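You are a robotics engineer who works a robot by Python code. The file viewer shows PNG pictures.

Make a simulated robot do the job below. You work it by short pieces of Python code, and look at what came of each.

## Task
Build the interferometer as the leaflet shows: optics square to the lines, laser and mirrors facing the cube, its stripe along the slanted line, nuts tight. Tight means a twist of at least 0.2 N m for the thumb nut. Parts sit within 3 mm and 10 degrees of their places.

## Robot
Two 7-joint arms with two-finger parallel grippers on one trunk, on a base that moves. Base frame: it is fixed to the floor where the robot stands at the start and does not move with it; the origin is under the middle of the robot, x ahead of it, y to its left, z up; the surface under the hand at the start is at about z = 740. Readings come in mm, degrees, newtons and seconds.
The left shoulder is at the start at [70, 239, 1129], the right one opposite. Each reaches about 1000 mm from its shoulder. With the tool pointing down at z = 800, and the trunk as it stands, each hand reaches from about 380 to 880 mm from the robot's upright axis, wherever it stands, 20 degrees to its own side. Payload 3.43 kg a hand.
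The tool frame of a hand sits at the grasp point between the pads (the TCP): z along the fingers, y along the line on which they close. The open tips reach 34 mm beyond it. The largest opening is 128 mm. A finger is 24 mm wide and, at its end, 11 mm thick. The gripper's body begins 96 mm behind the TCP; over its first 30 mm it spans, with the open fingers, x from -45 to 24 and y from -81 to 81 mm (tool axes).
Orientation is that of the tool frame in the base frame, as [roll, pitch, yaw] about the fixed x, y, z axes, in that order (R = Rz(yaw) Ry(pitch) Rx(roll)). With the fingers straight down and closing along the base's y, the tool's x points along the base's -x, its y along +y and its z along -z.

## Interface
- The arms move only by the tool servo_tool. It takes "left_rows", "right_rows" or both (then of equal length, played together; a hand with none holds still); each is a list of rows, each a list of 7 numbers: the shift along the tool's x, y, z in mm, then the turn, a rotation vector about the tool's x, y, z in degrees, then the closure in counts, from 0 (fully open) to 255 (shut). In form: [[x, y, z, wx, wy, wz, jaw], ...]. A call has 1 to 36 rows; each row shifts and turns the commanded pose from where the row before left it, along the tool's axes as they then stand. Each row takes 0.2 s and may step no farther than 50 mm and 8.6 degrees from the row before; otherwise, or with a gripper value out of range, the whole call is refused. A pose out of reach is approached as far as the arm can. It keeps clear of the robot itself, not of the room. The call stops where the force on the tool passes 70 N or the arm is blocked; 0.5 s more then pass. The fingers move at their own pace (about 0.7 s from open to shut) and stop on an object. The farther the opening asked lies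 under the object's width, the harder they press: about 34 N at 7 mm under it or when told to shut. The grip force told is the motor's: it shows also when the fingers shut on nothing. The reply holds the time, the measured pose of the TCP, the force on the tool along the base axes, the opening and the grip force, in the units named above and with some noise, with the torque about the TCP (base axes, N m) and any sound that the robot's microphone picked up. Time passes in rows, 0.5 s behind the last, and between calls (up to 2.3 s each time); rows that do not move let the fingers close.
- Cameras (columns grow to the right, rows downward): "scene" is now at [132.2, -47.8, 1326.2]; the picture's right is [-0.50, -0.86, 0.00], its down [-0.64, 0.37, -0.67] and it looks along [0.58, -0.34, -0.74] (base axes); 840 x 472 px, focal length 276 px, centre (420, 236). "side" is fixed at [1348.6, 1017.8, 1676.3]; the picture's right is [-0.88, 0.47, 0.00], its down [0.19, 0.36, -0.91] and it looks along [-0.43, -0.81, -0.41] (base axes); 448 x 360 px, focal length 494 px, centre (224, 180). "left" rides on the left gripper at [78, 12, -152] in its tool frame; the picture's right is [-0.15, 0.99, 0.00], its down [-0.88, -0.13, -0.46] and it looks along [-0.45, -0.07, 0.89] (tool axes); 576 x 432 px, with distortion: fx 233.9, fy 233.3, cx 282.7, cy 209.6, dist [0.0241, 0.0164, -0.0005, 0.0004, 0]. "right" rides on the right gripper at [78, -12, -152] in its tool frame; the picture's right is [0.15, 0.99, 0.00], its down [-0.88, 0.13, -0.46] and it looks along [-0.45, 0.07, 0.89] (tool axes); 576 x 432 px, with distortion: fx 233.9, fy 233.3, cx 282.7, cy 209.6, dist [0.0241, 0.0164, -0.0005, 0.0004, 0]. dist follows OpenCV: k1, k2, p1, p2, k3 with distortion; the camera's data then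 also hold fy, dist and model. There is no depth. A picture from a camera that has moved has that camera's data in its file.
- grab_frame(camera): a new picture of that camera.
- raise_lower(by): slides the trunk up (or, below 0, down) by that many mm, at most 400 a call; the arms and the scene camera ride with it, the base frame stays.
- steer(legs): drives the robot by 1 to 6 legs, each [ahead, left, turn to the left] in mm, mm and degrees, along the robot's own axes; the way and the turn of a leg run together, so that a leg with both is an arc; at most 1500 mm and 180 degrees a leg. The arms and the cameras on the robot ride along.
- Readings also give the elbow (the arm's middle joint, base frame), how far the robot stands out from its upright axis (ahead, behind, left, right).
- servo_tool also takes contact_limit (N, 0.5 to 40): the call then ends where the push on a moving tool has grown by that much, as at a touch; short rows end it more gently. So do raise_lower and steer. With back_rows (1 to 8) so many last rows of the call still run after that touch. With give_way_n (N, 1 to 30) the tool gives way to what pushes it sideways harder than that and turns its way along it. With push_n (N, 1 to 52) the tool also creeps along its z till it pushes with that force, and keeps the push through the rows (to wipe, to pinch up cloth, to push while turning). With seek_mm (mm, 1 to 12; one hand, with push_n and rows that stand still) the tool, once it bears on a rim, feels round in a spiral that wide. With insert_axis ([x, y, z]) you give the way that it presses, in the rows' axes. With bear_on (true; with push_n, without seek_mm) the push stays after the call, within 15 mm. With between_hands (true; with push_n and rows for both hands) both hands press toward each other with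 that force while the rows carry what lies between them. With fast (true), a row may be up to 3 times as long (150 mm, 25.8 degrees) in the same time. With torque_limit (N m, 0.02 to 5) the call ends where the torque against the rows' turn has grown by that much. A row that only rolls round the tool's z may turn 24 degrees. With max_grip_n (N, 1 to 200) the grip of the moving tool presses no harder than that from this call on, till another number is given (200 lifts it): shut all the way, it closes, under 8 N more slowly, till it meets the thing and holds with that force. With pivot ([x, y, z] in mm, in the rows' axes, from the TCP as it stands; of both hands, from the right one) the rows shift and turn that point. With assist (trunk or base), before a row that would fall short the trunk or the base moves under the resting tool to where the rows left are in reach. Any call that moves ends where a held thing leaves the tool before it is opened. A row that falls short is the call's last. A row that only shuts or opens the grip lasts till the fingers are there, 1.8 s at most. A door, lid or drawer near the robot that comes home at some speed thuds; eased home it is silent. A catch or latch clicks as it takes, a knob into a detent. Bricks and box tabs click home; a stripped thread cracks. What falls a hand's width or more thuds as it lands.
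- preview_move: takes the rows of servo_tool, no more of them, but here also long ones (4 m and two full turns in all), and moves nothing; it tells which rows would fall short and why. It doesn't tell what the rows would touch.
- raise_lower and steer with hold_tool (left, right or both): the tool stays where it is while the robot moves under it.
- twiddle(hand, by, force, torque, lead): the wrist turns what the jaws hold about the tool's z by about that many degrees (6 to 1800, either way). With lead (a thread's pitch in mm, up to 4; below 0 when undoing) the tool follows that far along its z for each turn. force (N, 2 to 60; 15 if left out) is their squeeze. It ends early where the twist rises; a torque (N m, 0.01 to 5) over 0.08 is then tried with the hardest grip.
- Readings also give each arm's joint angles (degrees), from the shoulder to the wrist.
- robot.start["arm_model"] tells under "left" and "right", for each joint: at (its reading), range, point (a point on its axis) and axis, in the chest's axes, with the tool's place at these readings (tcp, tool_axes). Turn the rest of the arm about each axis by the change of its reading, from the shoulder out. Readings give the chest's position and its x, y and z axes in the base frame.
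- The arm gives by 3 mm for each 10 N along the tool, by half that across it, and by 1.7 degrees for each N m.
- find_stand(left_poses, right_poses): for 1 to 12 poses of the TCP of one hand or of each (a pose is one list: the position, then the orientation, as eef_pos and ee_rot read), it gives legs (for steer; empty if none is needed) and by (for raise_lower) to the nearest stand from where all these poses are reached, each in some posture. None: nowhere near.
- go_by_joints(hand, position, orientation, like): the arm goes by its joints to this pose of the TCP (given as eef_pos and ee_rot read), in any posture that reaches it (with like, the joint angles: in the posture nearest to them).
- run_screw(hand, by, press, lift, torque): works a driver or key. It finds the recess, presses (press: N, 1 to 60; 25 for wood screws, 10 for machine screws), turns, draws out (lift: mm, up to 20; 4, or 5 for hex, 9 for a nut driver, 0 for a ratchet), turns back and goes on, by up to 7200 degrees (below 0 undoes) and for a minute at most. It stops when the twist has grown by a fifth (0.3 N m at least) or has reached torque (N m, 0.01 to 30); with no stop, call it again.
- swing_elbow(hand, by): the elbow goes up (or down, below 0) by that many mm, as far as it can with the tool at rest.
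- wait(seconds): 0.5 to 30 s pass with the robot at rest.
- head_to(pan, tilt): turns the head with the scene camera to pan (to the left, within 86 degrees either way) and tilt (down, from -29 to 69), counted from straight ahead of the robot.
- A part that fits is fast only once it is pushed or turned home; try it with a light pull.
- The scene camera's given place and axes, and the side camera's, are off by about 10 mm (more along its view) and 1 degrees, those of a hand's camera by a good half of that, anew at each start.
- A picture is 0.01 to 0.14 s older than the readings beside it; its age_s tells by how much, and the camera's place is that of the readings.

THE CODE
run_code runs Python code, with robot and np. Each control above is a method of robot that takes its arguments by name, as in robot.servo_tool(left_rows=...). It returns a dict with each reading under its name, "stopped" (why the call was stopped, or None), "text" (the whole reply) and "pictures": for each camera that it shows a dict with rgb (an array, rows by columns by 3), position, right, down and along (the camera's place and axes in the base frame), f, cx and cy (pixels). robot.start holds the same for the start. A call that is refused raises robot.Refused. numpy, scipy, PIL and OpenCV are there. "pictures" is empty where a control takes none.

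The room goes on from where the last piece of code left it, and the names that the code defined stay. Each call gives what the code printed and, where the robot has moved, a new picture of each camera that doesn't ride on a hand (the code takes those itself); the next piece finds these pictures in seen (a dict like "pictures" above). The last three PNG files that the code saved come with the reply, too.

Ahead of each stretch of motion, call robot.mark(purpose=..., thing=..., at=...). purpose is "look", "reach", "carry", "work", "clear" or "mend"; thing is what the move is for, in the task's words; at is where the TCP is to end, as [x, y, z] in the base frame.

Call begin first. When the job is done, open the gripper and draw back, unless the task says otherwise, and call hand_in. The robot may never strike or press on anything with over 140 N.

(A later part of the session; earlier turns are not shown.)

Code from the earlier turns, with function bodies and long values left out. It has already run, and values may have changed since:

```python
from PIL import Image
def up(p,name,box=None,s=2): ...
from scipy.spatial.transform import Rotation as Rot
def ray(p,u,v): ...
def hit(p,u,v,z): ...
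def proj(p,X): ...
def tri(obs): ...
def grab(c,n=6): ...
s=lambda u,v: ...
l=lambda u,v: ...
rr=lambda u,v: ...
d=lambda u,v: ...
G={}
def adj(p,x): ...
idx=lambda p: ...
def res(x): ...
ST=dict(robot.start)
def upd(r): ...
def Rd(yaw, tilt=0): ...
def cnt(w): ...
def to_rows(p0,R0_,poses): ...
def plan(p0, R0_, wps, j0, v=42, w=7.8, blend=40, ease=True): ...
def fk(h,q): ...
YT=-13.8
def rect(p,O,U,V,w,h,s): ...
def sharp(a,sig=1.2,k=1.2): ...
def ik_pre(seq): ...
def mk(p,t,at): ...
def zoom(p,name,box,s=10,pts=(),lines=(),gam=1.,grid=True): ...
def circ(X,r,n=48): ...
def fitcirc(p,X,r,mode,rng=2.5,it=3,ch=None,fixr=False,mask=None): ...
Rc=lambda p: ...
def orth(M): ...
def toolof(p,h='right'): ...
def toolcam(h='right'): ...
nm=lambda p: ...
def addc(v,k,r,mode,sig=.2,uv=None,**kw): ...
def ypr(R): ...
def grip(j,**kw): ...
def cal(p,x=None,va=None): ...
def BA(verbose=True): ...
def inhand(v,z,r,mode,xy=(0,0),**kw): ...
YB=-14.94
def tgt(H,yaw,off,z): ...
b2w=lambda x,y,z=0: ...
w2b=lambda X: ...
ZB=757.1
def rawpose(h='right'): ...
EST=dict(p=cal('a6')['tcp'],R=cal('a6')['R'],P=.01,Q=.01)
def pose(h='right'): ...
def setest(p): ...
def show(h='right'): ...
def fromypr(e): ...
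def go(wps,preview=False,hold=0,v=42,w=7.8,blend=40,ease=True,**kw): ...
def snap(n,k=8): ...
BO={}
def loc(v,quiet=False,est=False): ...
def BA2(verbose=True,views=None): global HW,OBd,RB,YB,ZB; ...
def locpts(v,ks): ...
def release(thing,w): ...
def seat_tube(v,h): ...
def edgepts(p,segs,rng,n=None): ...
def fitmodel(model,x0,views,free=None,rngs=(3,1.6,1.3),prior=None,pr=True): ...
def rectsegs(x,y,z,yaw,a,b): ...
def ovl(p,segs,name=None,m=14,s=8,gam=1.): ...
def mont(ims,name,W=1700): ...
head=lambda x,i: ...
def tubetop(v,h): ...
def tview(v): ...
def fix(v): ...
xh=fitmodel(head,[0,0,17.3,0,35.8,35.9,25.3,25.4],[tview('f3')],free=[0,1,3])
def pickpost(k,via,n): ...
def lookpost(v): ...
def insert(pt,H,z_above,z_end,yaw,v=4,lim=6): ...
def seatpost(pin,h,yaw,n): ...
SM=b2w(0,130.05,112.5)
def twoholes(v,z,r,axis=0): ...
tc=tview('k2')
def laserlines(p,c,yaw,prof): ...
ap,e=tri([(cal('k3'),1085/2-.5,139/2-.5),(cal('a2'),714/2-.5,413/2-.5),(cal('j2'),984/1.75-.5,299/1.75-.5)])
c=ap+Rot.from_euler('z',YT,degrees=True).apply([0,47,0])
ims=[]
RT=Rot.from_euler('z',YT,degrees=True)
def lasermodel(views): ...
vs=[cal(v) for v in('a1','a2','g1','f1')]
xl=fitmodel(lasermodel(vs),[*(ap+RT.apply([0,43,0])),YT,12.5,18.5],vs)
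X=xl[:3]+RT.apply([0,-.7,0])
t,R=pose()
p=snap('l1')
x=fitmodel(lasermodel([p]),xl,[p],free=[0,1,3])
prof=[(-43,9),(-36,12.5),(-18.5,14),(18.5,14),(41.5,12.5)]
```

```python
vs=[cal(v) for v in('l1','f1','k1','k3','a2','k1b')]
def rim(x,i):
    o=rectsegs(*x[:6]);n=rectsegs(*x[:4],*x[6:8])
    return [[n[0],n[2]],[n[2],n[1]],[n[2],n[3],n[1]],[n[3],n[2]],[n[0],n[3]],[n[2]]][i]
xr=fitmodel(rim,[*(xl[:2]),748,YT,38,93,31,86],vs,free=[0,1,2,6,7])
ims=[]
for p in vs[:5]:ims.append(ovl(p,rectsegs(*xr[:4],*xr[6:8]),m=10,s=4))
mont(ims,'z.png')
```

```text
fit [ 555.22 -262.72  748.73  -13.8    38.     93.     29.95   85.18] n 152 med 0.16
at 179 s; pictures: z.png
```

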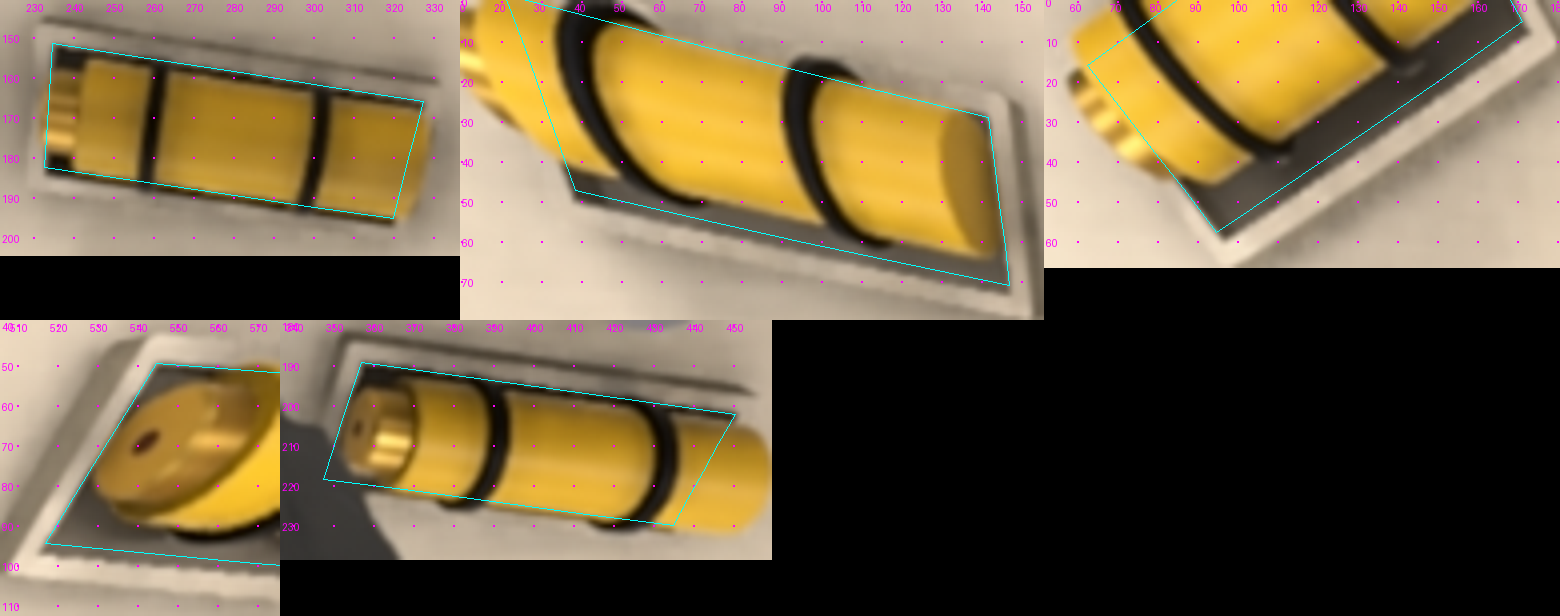

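```python
X=np.array([553.8,-262.5])
go([([X[0],X[1],808],Rd(YT)),([X[0],X[1],784.6],None)],v=20)
grip(255);snap('l1g');assert 80<ST['right_grip_width']<87
mk('carry','laser',[SM[0],SM[1],862])
go([([X[0],X[1],860],None),([580,-410,935],None),([SM[0],SM[1],935],Rd(YB)),([SM[0],SM[1],886],None)],hold=2,blend=25)
p=fix('l2');tc=tview('l2')
xh=fitmodel(lasermodel([tc]),[0,.7,29.6,0,12.6,17.8],[tc],free=[0,1,3])
mont([Image.fromarray(p['rgb']).resize((1008,756),Image.BICUBIC),zoom(p,None,(205,135,360,245),5,lines=laserlines(tc,xh[:3],xh[3],prof))],'z.png',1900)
```

```text
innov [1.55 1.6  1.22] [-0.11 -0.01  0.1 ]
t 179.8 | est [ 554.39 -261.89  785.07] [-13.78  -0.01  -0.02] raw [ 555.35 -260.9   785.82] [-13.7   -0.03  -0.1 ] F [0.2, -0.1, -0.8] T [0.0, 0.0, 0.0] w 101.7 g 0.1 q [74, 49, -85, 111, -102, 86, -104] cz 1128.5
t 180.8 | est [ 554.39 -261.89  785.07] [-13.78  -0.01  -0.02] raw [ 554.35 -263.47  785.14] [-13.72   0.27   0.04] F [-0.9, 1.8, -0.3] T [0.04, 0.05, -0.01] w 93.9 g 34.3 q [74, 49, -85, 111, -102, 86, -104] cz 1128.5
Traceback (most recent call last):
  File "code44", line 4, in <module>
    grip(255);snap('l1g');assert 80<ST['right_grip_width']<87
                                 ^^^^^^^^^^^^^^^^^^^^^^^^^^^^
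AssertionError
at 181 s; pictures: scene, side
```

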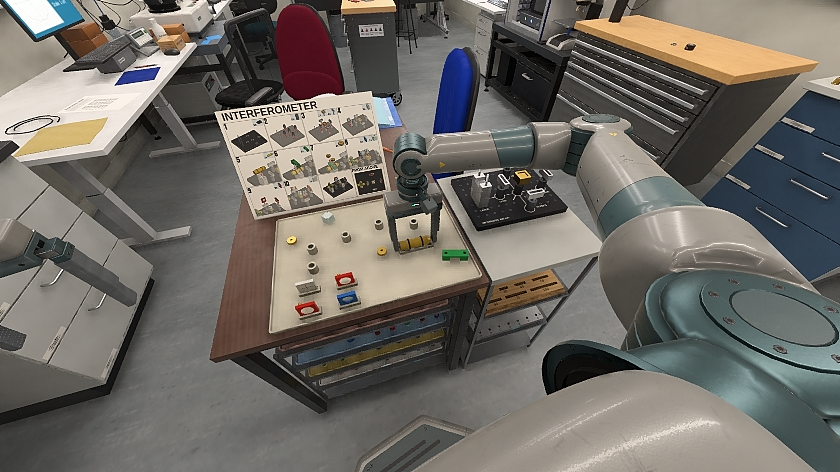

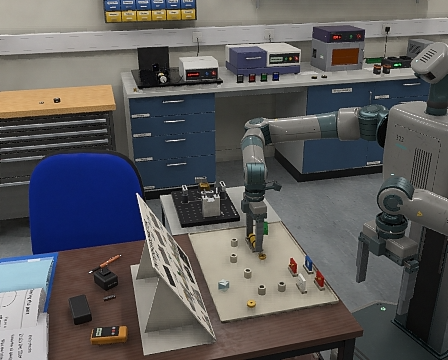

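```python
p=snap('l1g');tc=tview('l1g');w=93.9
zoom(p,'z.png',(200,145,365,230),10,pts=proj(tc,[[x,y,34] for y in(-w/2,w/2) for x in(-11.2,11.2)]),gam=.7)
zoom(grab('scene',8),'s.png',(380,220,450,265),16)
zoom(cal('k3'),'z2.png',(490,30,576,120),10)
```

```text
at 181 s; pictures: z.png, s.png, z2.png
```

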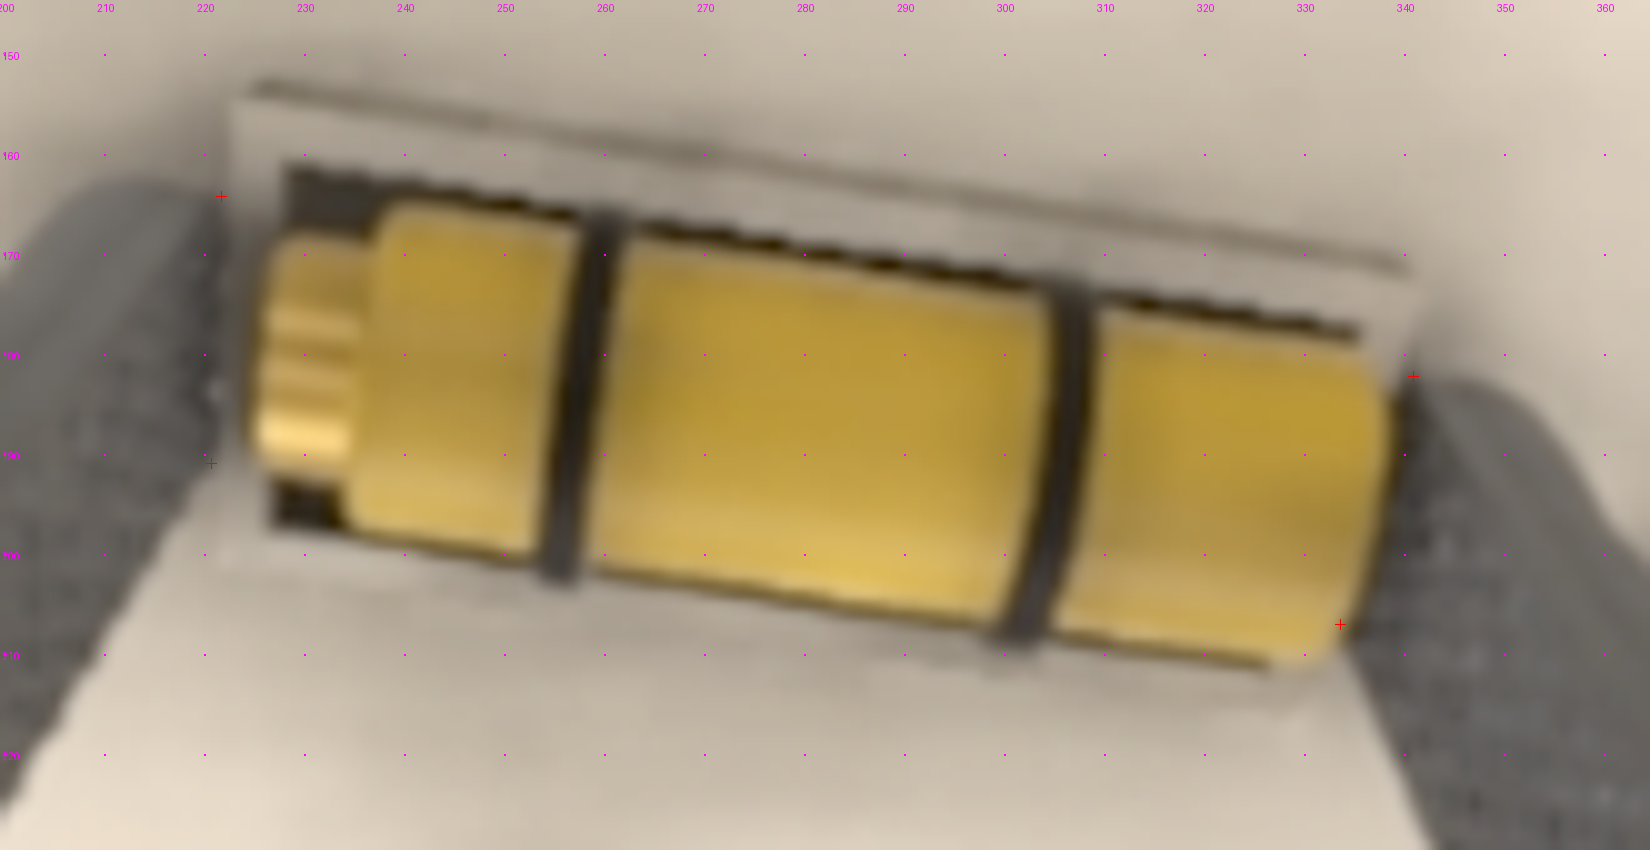

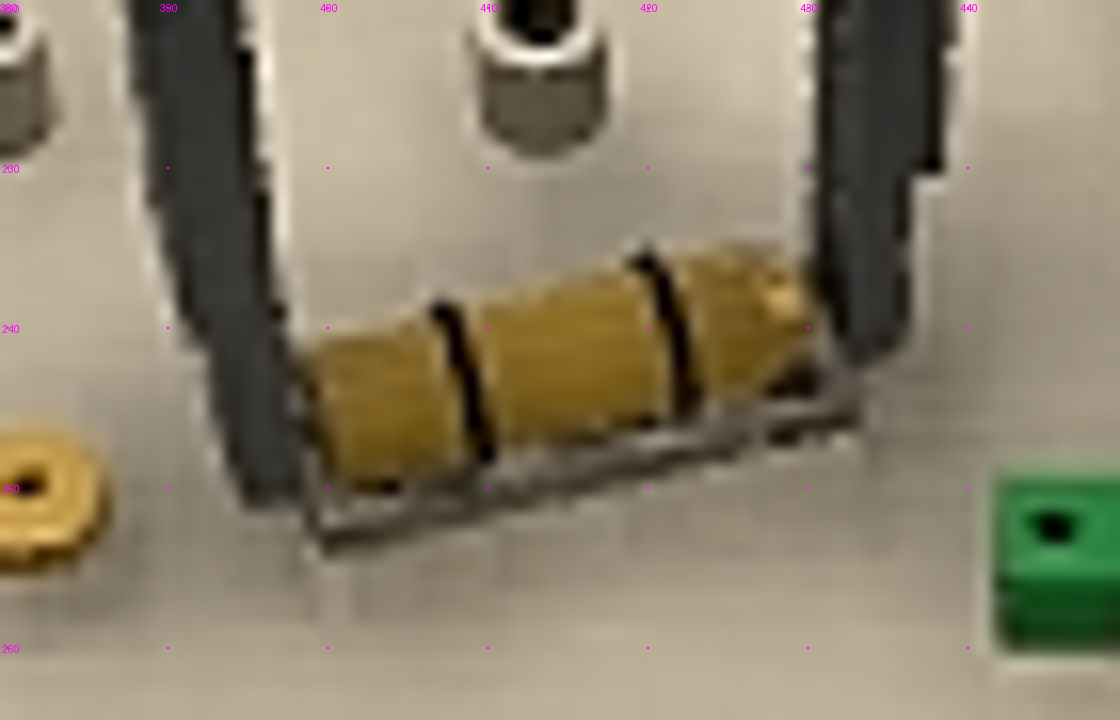

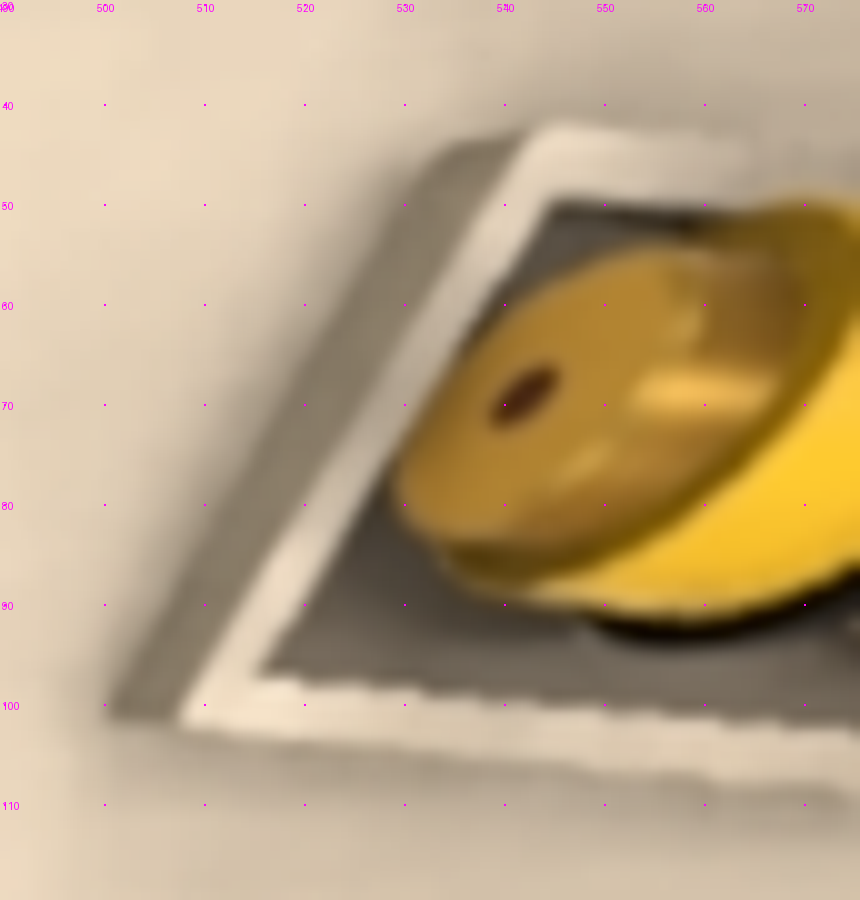

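```python
p=cal('k3');b=hit(p,500,101.3,741);print(b,[(z,hit(p,507.5,102,z)) for z in(747,749,751)])
t,R=pose();mk('mend','laser',t+[0,0,3.5])
grip(cnt(99))
go([([554.4,-262.6,788.5],Rd(YT))],v=3)
grip(255);snap('l1g');assert 80<ST['right_grip_width']<87
X=pose()[0]
mk('carry','laser',[SM[0],SM[1],866])
go([([X[0],X[1],860],None),([580,-410,935],None),([SM[0],SM[1],935],Rd(YB)),([SM[0],SM[1],888],None)],hold=2,blend=25)
p=fix('l2');tc=tview('l2')
xh=fitmodel(lasermodel([tc]),[0,.7,33.3,0,12.6,17.8],[tc],free=[0,1,3])
mont([Image.fromarray(p['rgb']).resize((1008,756),Image.BICUBIC),zoom(p,None,(205,135,360,245),5,lines=laserlines(tc,xh[:3],xh[3],prof))],'z.png',1900)
```

```text
[ 564.25 -312.74  741.  ] [(747, array([ 564.79, -311.38,  747.  ])), (749, array([ 564.48, -313.06,  749.  ])), (751, array([ 564.16, -314.74,  751.  ]))]
t 181.4 | est [ 554.39 -261.89  785.07] [-13.78  -0.01  -0.02] raw [ 555.57 -263.31  785.34] [-13.64  -0.13  -0.19] F [-0.2, -0.1, -0.4] T [0.02, -0.01, 0.04] w 98.9 g 0.2 q [74, 49, -85, 111, -102, 86, -104] cz 1128.5
innov [ 0.98 -0.83  0.06] [-0.22 -0.17  0.07]
t 182.3 | est [ 554.68 -262.84  788.52] [-13.79  -0.03  -0.03] raw [ 555.38 -263.43  788.56] [-13.73  -0.22  -0.17] F [0.4, -0.3, 0.2] T [0.0, 0.02, 0.01] w 98.9 g 0.1 q [74, 49, -85, 111, -102, 86, -104] cz 1128.5
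t 183.3 | est [ 554.68 -262.84  788.52] [-13.79  -0.03  -0.03] raw [ 554.06 -263.45  788.65] [-13.74  -0.21   0.29] F [1.5, 0.7, 0.2] T [-0.01, -0.03, 0.01] w 83.1 g 34.2 q [74, 49, -85, 111, -102, 86, -104] cz 1128.5
innov [-1.27 -1.65  0.67] [ 0.18 -0.07  0.23]
t 186.4 | est [ 597.41 -514.08  888.39] [-14.93  -0.     0.03] raw [ 596.88 -514.77  888.67] [-14.74  -0.02   0.19] F [-0.5, -0.5, -0.4] T [0.05, -0.02, 0.01] w 83.1 g 33.6 q [81, 66, -78, 90, -93, 93, -141] cz 1132.2
loc l2 29 rms 0.09 [-0.14 -1.29  0.1   0.08 -0.07  0.16] tcp [ 597.27 -515.37  888.49] [-14.77  -0.05   0.13]
fit [ 0.76 -0.26 33.3   0.26 12.6  17.8 ] n 106 med 0.32
at 186 s; pictures: scene, side, z.png
```

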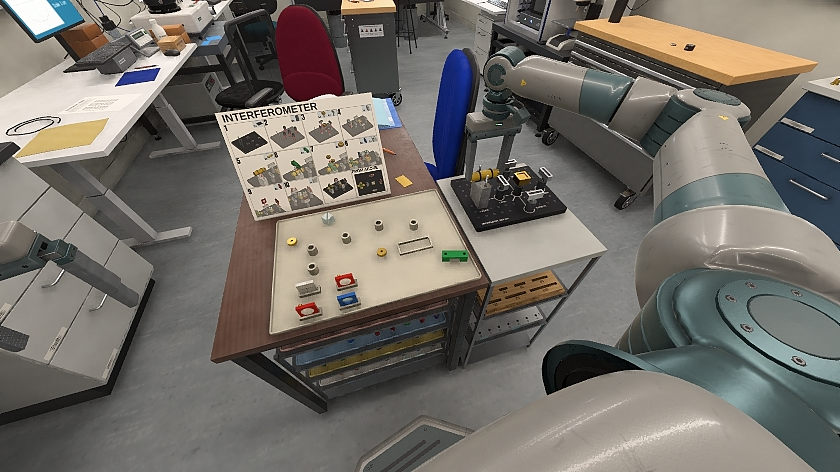

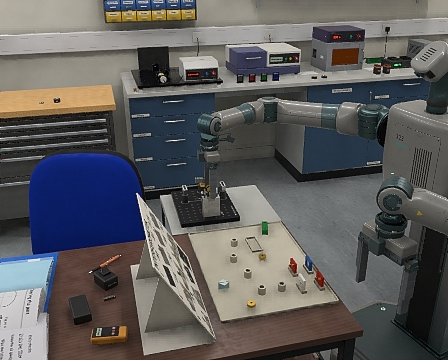

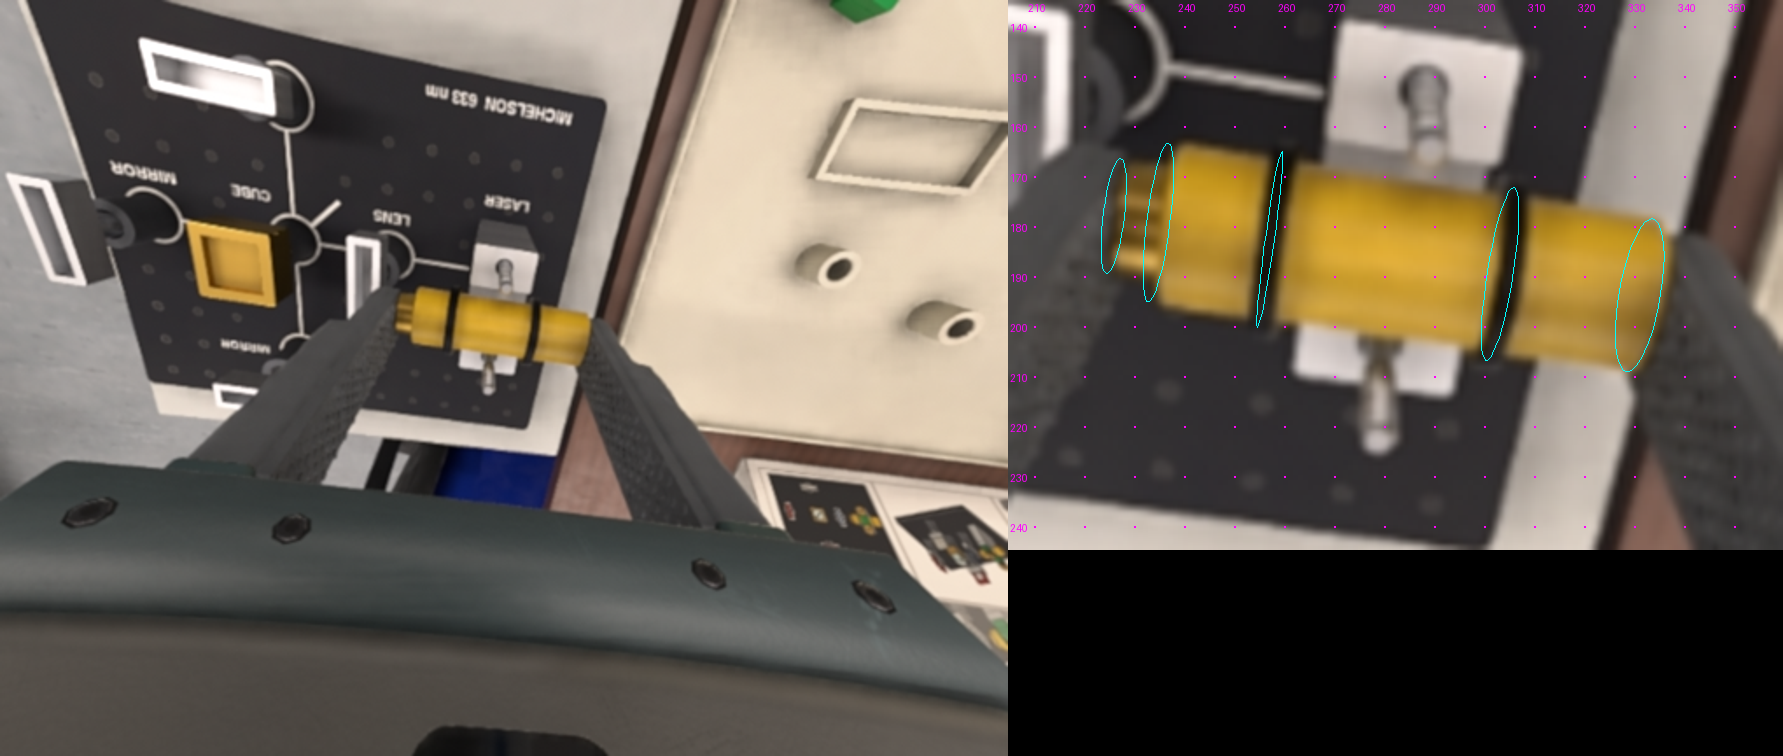

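```python
def vtop(x,i):
    R=Rot.from_euler('z',x[3],degrees=True);c=np.array(x[:3]);m=(x[4]+x[6])/4;a=(x[4]-x[6])/2
    return rectsegs(*(c+R.apply([m,0,0])),x[3],a,x[5])+rectsegs(*(c+R.apply([-m,0,0])),x[3],a,x[5])
xv=fitmodel(vtop,[*SM[:2],ZB+76.5,YB,66,30,26.6],[cal('k4')],free=[0,1,3,4,5,6]);print(w2b(xv[:3]))
xv2=fitmodel(vtop,xv,[cal('l2')],free=[0,1,3]);print(w2b(xv2[:3]))
H=(xv[:3]+xv2[:3])/2
insert([xh[0],xh[1],33.3],H,848,829.5,YB+xh[3],v=4,lim=5)
snap('l3');p=loc('l3');BO.pop('l3',None);tc=tview('l3');fitmodel(lasermodel([tc]),xh,[tc],free=[0,1,3]);print('axis',p['tcp'][2]-33.3-ZB)
zoom(p,'z.png',(205,135,360,245),7)
```

```text
fit [ 598.96 -513.21  833.46  -15.     66.32   30.35   25.89] n 136 med 0.10
[  0.81 130.18  76.5 ]
fit [ 599.03 -513.12  833.46  -15.02   66.32   30.35   25.89] n 94 med 0.09
[  0.86 130.28  76.5 ]
innov [0.11 0.15 0.02] [ 0.17 -0.   -0.02]
t 189.0 | est [ 599.81 -513.09  867.16] [-14.71   0.01   0.03] raw [ 599.91 -512.96  867.18] [-14.72   0.04   0.17] F [-0.4, 0.2, 1.1] T [-0.07, 0.01, -0.02] w 83.1 g 34.4 q [81, 65, -81, 89, -93, 90, -141] cz 1129.8
  >> stopped in row 9 (right hand): the force on the tool changed by as much as was asked; the commanded pose now lies on the row's line, as far along as the tool got
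loc l3 31 rms 0.10 [ 0.17 -0.63 -0.95  0.1  -0.05 -0.05] tcp [ 599.98 -513.72  866.21] [-14.76  -0.01   0.14]
fit [ 1.02 -0.25 33.3  -0.09 12.6  17.8 ] n 103 med 0.30
axis 75.9471401985677
at 189 s; pictures: scene, side, z.png
```

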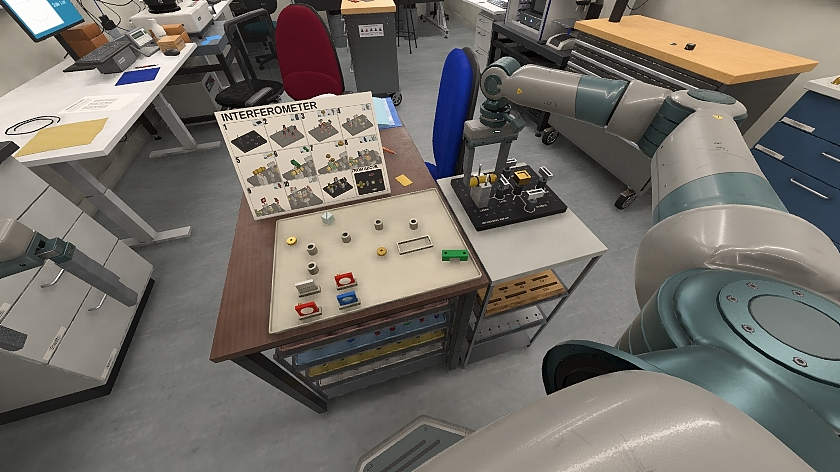

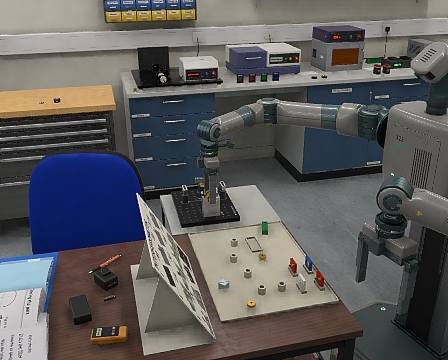

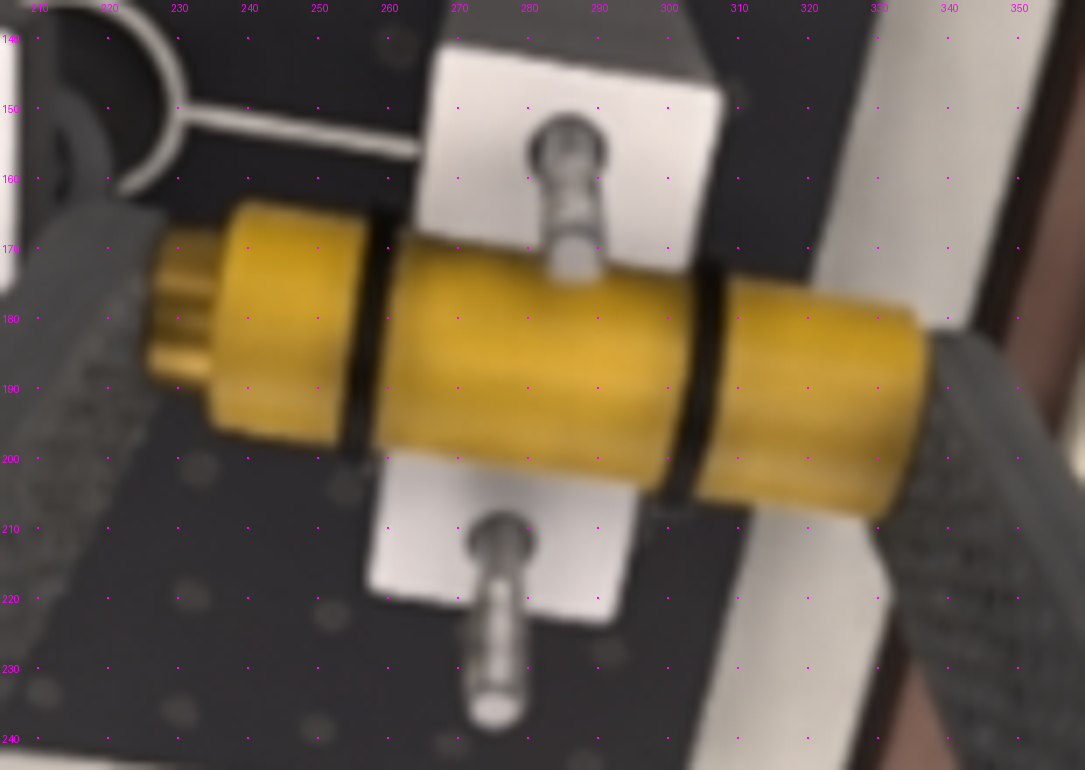

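```python
EST['p']=cal('l3')['tcp'].copy()
t=release('laser',93);snap('l4')
X=(G['cl1']+G['cl2'])/2;yc=np.degrees(np.arctan2(*(G['cl1']-G['cl2'])[1::-1]))-90;print(X,yc)
mk('reach','clamp',[X[0],X[1],785])
go([([t[0],t[1],935],None),([540,-430,925],None),([X[0],X[1],870],Rd(yc),cnt(80)),([X[0],X[1],810],None)],hold=1,blend=20)
p=snap('m1')
A=[fitcirc(p,G[k],3.8,1,rng=3) for k in('cl1','cl2')];print(A,np.linalg.norm(A[0][0]-A[1][0]))
mont([Image.fromarray(p['rgb']).resize((1008,756),Image.BICUBIC),zoom(p,None,(205,135,360,225),5,lines=[proj(p,circ(a[0],a[1])) for a in A])],'z.png',1900)
# tray rim height
ims=[]
for v in('a2','k3','d1','l1'):
    q=cal(v);ims.append(Image.fromarray(rect(q,np.array([470,-355.,744])+RT.apply([40 if v!='d1' else -50,0,0]),RT.apply([0,-1,0]),RT.apply([-1,0,0]),40,10,20)))
mont(ims,'z2.png',800)
```

```text
t 189.7 | est [ 599.98 -513.72  866.21] [-14.71   0.01   0.03] raw [ 599.81 -512.25  866.35] [-14.78  -0.03   0.06] F [0.9, 0.1, 0.3] T [-0.01, 0.01, 0.0] w 93.1 g 0.1 q [81, 65, -81, 89, -93, 90, -141] cz 1129.9
[ 466.55 -331.89  760.83] -30.886564616578895
innov [1.54 2.15 0.01] [ 0.    0.23 -0.09]
t 192.3 | est [ 467.41 -330.69  810.  ] [-30.9    0.04  -0.02] raw [ 468.1  -329.74  810.01] [-30.97   0.2   -0.12] F [0.4, -1.0, -0.7] T [0.0, 0.0, 0.04] w 81.0 g 0.1 q [75, 64, -86, 126, -100, 86, -86] cz 1128.9
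[(array([ 479.49, -312.82,  760.84]), np.float64(3.5803717533357453), 0.051905111832577955, array([304.66, 184.89])), (array([ 455.06, -353.8 ,  760.82]), np.float64(3.6750033388736054), 0.056339635794948384, array([249.83, 176.84]))] 47.701763494579296
at 192 s; pictures: scene, side, z.png, z2.png
```

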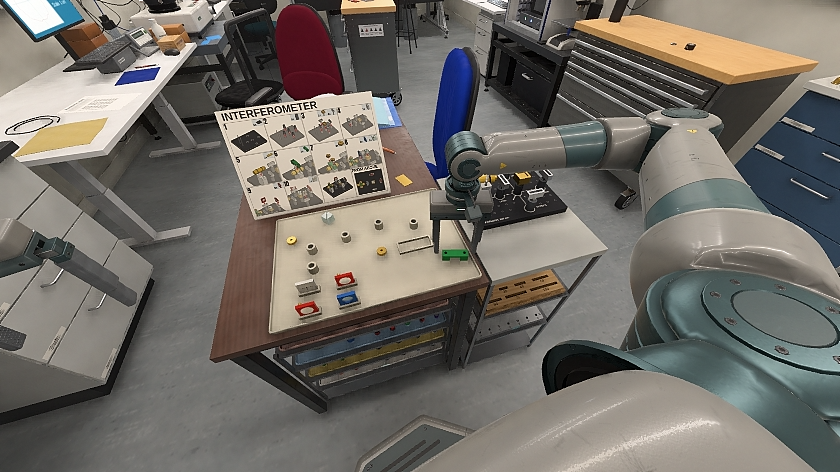

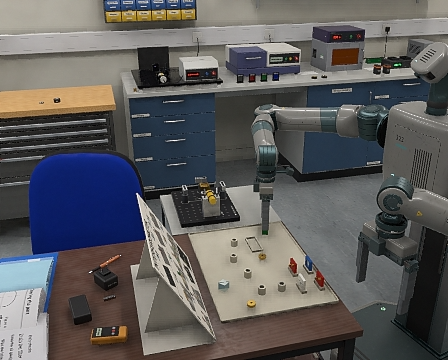

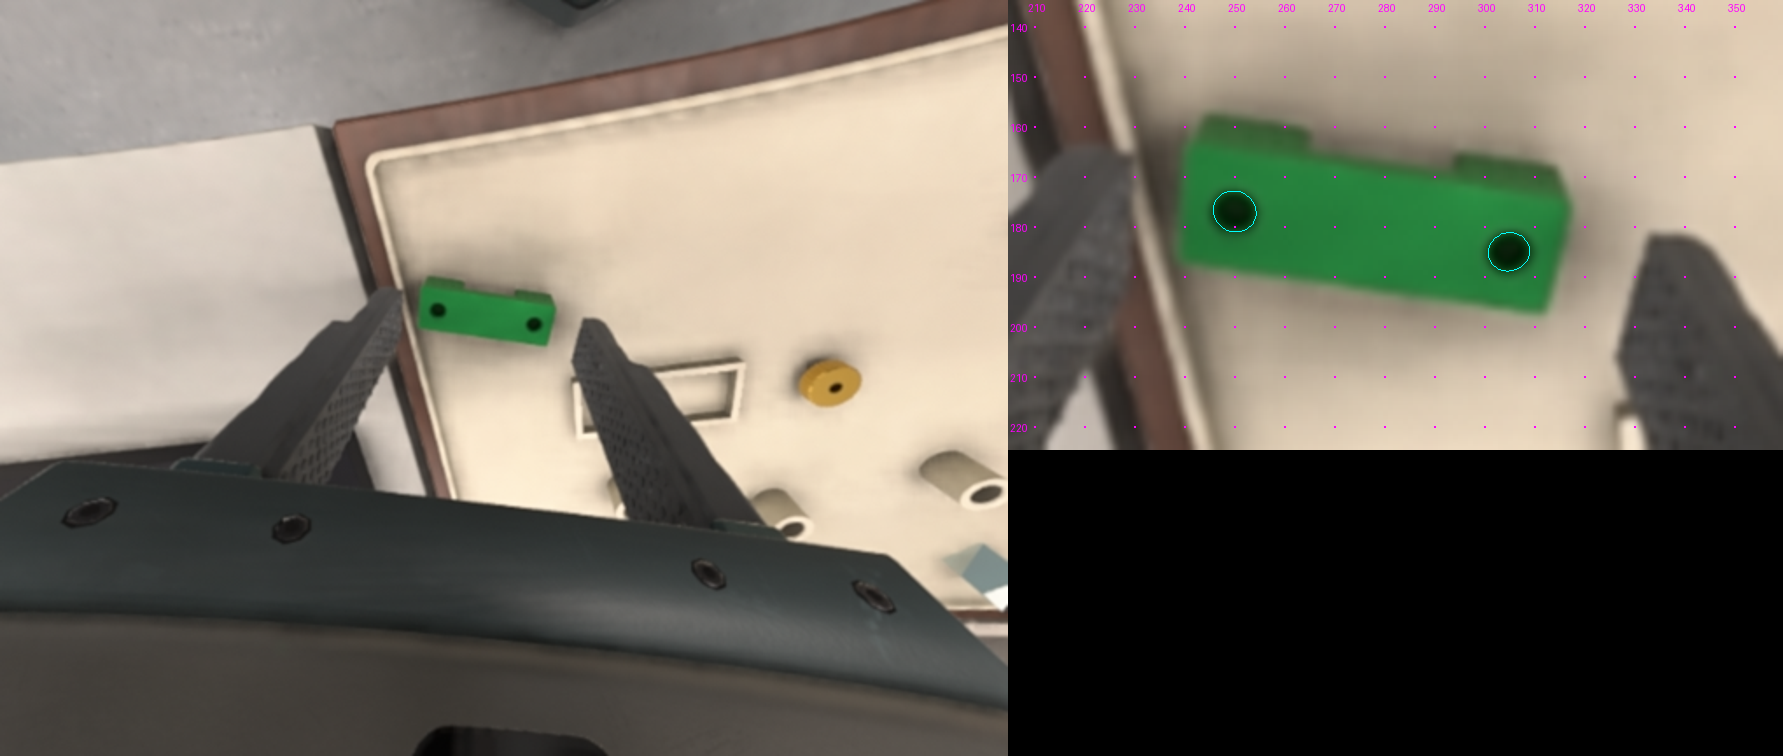

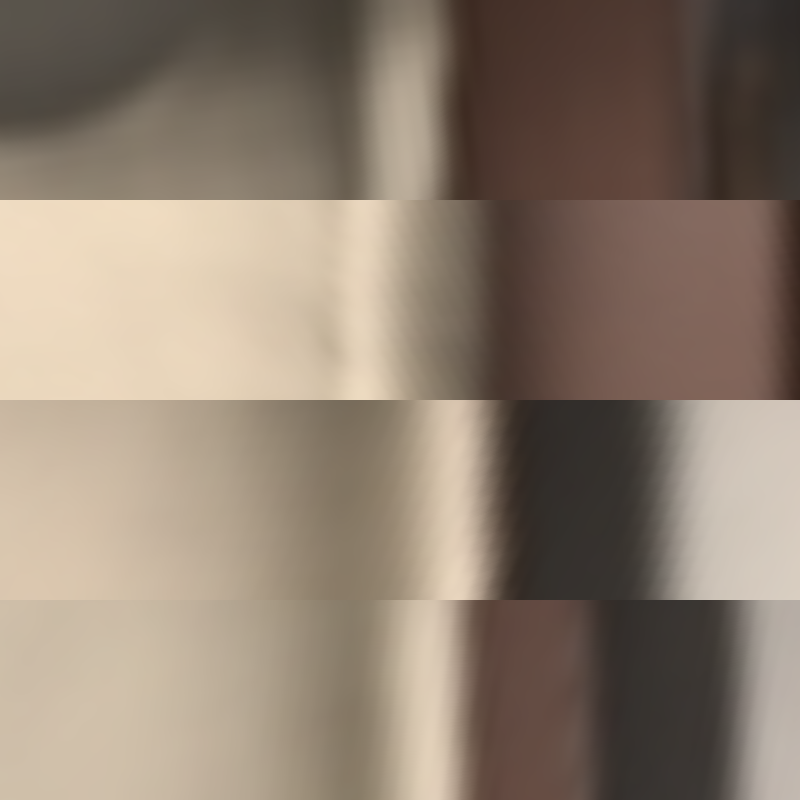

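```python
A=[fitcirc(p,np.r_[a[0][:2],760],3.7,1) for a in A];X=(A[0][0]+A[1][0])/2;yc=np.degrees(np.arctan2(*(A[0][0]-A[1][0])[1::-1]))-90;print(X,yc)
go([([X[0],X[1],802],Rd(yc)),([X[0],X[1],785.5],None)],v=15)
grip(255);snap('m1g');assert 63<ST['right_grip_width']<67.5
mk('carry','clamp',[SM[0],SM[1],880])
go([([X[0],X[1],850],Rd(yc-8)),([540,-430,945],Rd(-80)),([SM[0],SM[1],945],Rd(YB-90)),([SM[0],SM[1],921],None)],hold=2,blend=25)
p=fix('m2')
for v in('m1g','m2'):A=twoholes(v,25.3,3.7,1)
tc=tview('m2');c=(A[0][0]+A[1][0])/2
L=[proj(tc,np.linspace(a,b,3)) for z in(c[2],c[2]+19.5) for a,b in rectsegs(c[0],c[1],z,0,22,66)]
mont([Image.fromarray(p['rgb']).resize((1008,756),Image.BICUBIC),zoom(p,None,(220,130,345,225),7,lines=L)],'z.png',1900)
```

```text
[ 467.56 -333.44  760.  ] -30.801012652554114
innov [ 0.11 -0.15  0.11] [-0.15  0.29 -0.14]
t 193.6 | est [ 467.6  -333.5   785.54] [-30.82   0.03  -0.05] raw [ 467.66 -333.59  785.61] [-30.94   0.17  -0.27] F [0.6, 0.3, 1.4] T [-0.13, 0.02, 0.04] w 81.0 g 0.1 q [72, 64, -87, 125, -103, 84, -87] cz 1129.0
t 194.5 | est [ 467.6  -333.5   785.54] [-30.82   0.03  -0.05] raw [ 467.55 -333.25  784.87] [-31.03   0.11  -0.43] F [-1.8, -0.9, 1.9] T [-0.12, 0.07, -0.08] w 65.3 g 34.2 q [72, 64, -87, 125, -103, 84, -87] cz 1129.0
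innov [-0.58 -0.76 -1.2 ] [-0.23 -0.08  0.14]
t 197.8 | est [ 597.78 -513.61  920.24] [-104.94   -0.04    0.03] raw [ 597.56 -513.88  919.8 ] [-104.83   -0.2     0.14] F [-0.5, 0.2, -0.3] T [-0.01, 0.0, 0.01] w 65.3 g 34.2 q [85, 66, -78, 90, -92, 97, -51] cz 1128.6
loc m2 20 rms 0.11 [ 0.41  1.05 -0.07 -0.28 -0.15  0.1 ] tcp [ 598.19 -512.55  920.17] [-104.84   -0.27    0.25]
25.3 (array([ 0.09, 23.66, 25.3 ]), np.float64(3.776327243554149), 0.10884835026095208) (array([  0.23, -23.79,  25.3 ]), np.float64(3.7703971993252265), 0.10274917039290554) 47.4426356253052
27.251142403249872 (array([-0.74, 24.05, 27.25]), np.float64(3.8226625847567055), 0.10574562221286743) (array([ -0.59, -23.95,  27.25]), np.float64(3.8185398026549473), 0.0978280194630925) 47.9991936936776
25.3 (array([ 0.28, 23.81, 25.3 ]), np.float64(3.87374255192108), 0.12527622127208904) (array([  0.37, -23.76,  25.3 ]), np.float64(3.6175116184863785), 0.10228803826365795) 47.569967448045105
26.8013676228326 (array([-0.35, 24.11, 26.8 ]), np.float64(3.9083311059006243), 0.12527578024021224) (array([ -0.25, -23.89,  26.8 ]), np.float64(3.6475965159502324), 0.11220134256681846) 48.003811158949915
at 198 s; pictures: scene, side, z.png
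```

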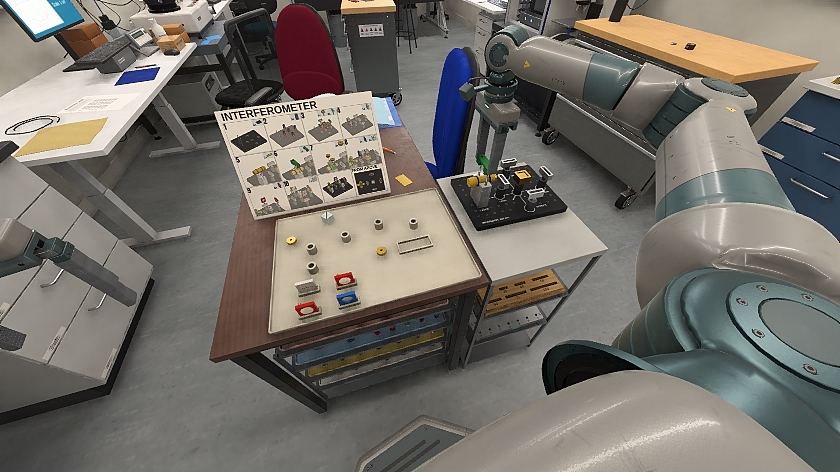

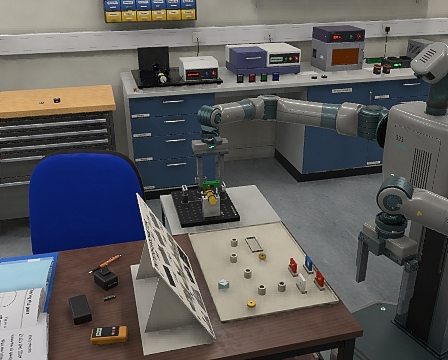

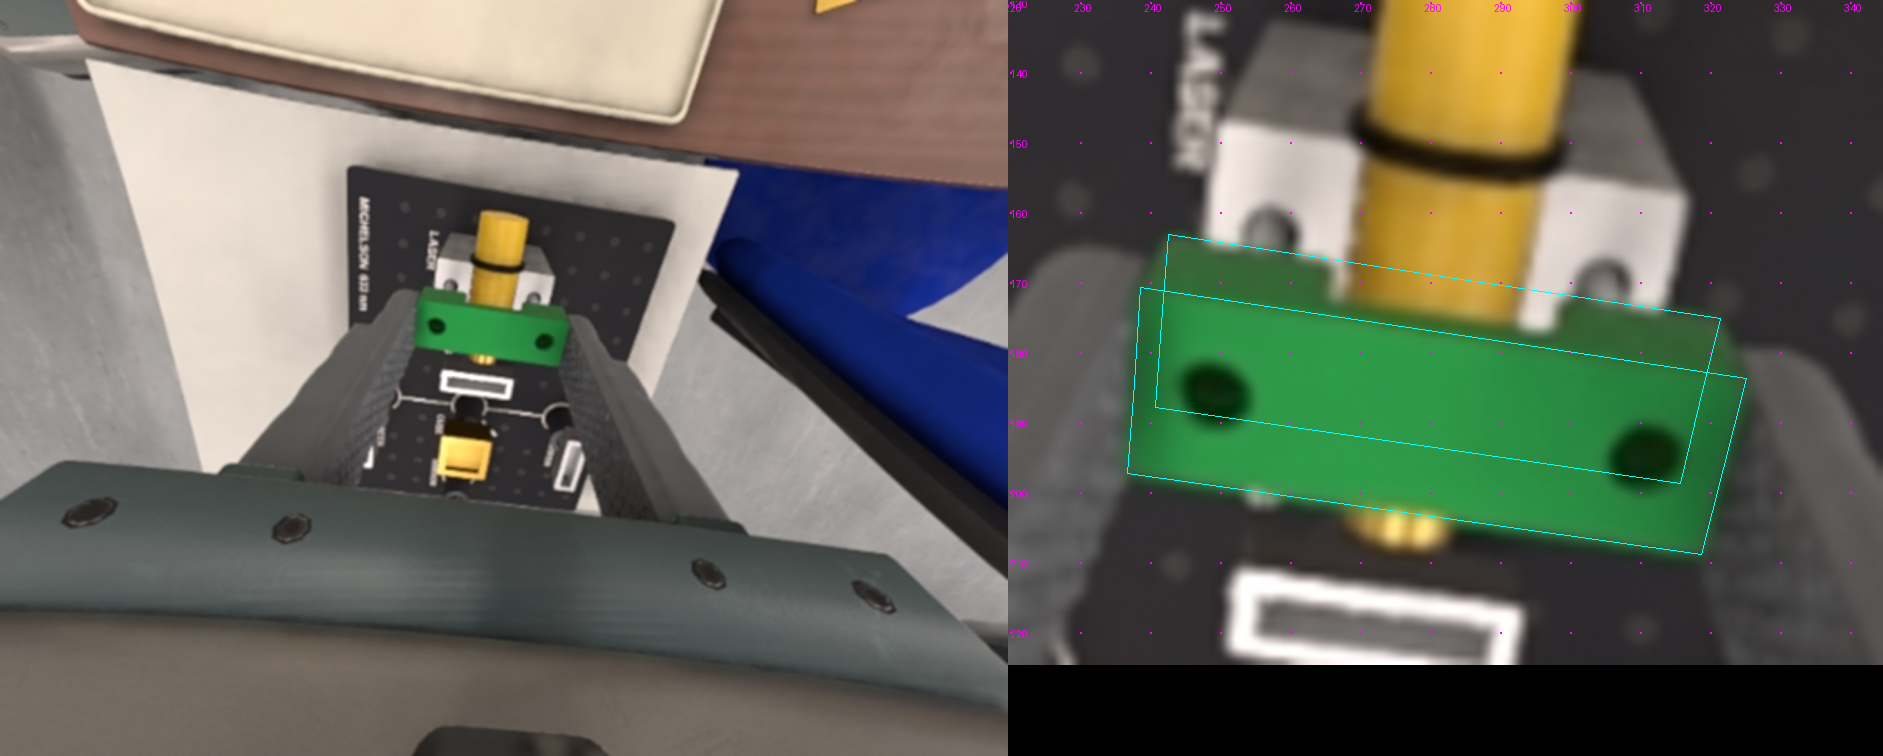

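```python
insert([0.05,0.05,44.5],SM,SM[2]+2.5,ZB+75,YB-90,v=4.5,lim=5)
snap('m3');p=loc('m3');BO.pop('m3',None);print('bottom',p['tcp'][2]-44.5-ZB)
mont([Image.fromarray(p['rgb']).resize((1008,756),Image.BICUBIC),zoom(p,None,(220,130,345,235),7)],'z.png',1900)
zoom(grab('scene',8),'s.png',(455,150,525,220),12)
```

```text
innov [-1.45 -1.5   3.3 ] [ 0.28  0.27 -0.36]
t 200.7 | est [ 596.69 -514.6   879.63] [-105.03    0.04   -0.06] raw [ 596.63 -514.66  879.76] [-105.33    0.2    -0.34] F [0.0, -0.8, 1.9] T [-0.02, 0.08, 0.04] w 65.3 g 34.1 q [81, 66, -79, 89, -93, 92, -51] cz 1128.6
loc m3 19 rms 0.10 [ 1.32  1.7   1.5  -0.02 -0.   -0.21] tcp [ 598.01 -512.9   877.96] [-105.24    0.02   -0.05]
bottom 76.50032658327052
at 201 s; pictures: scene, side, z.png, s.png
```

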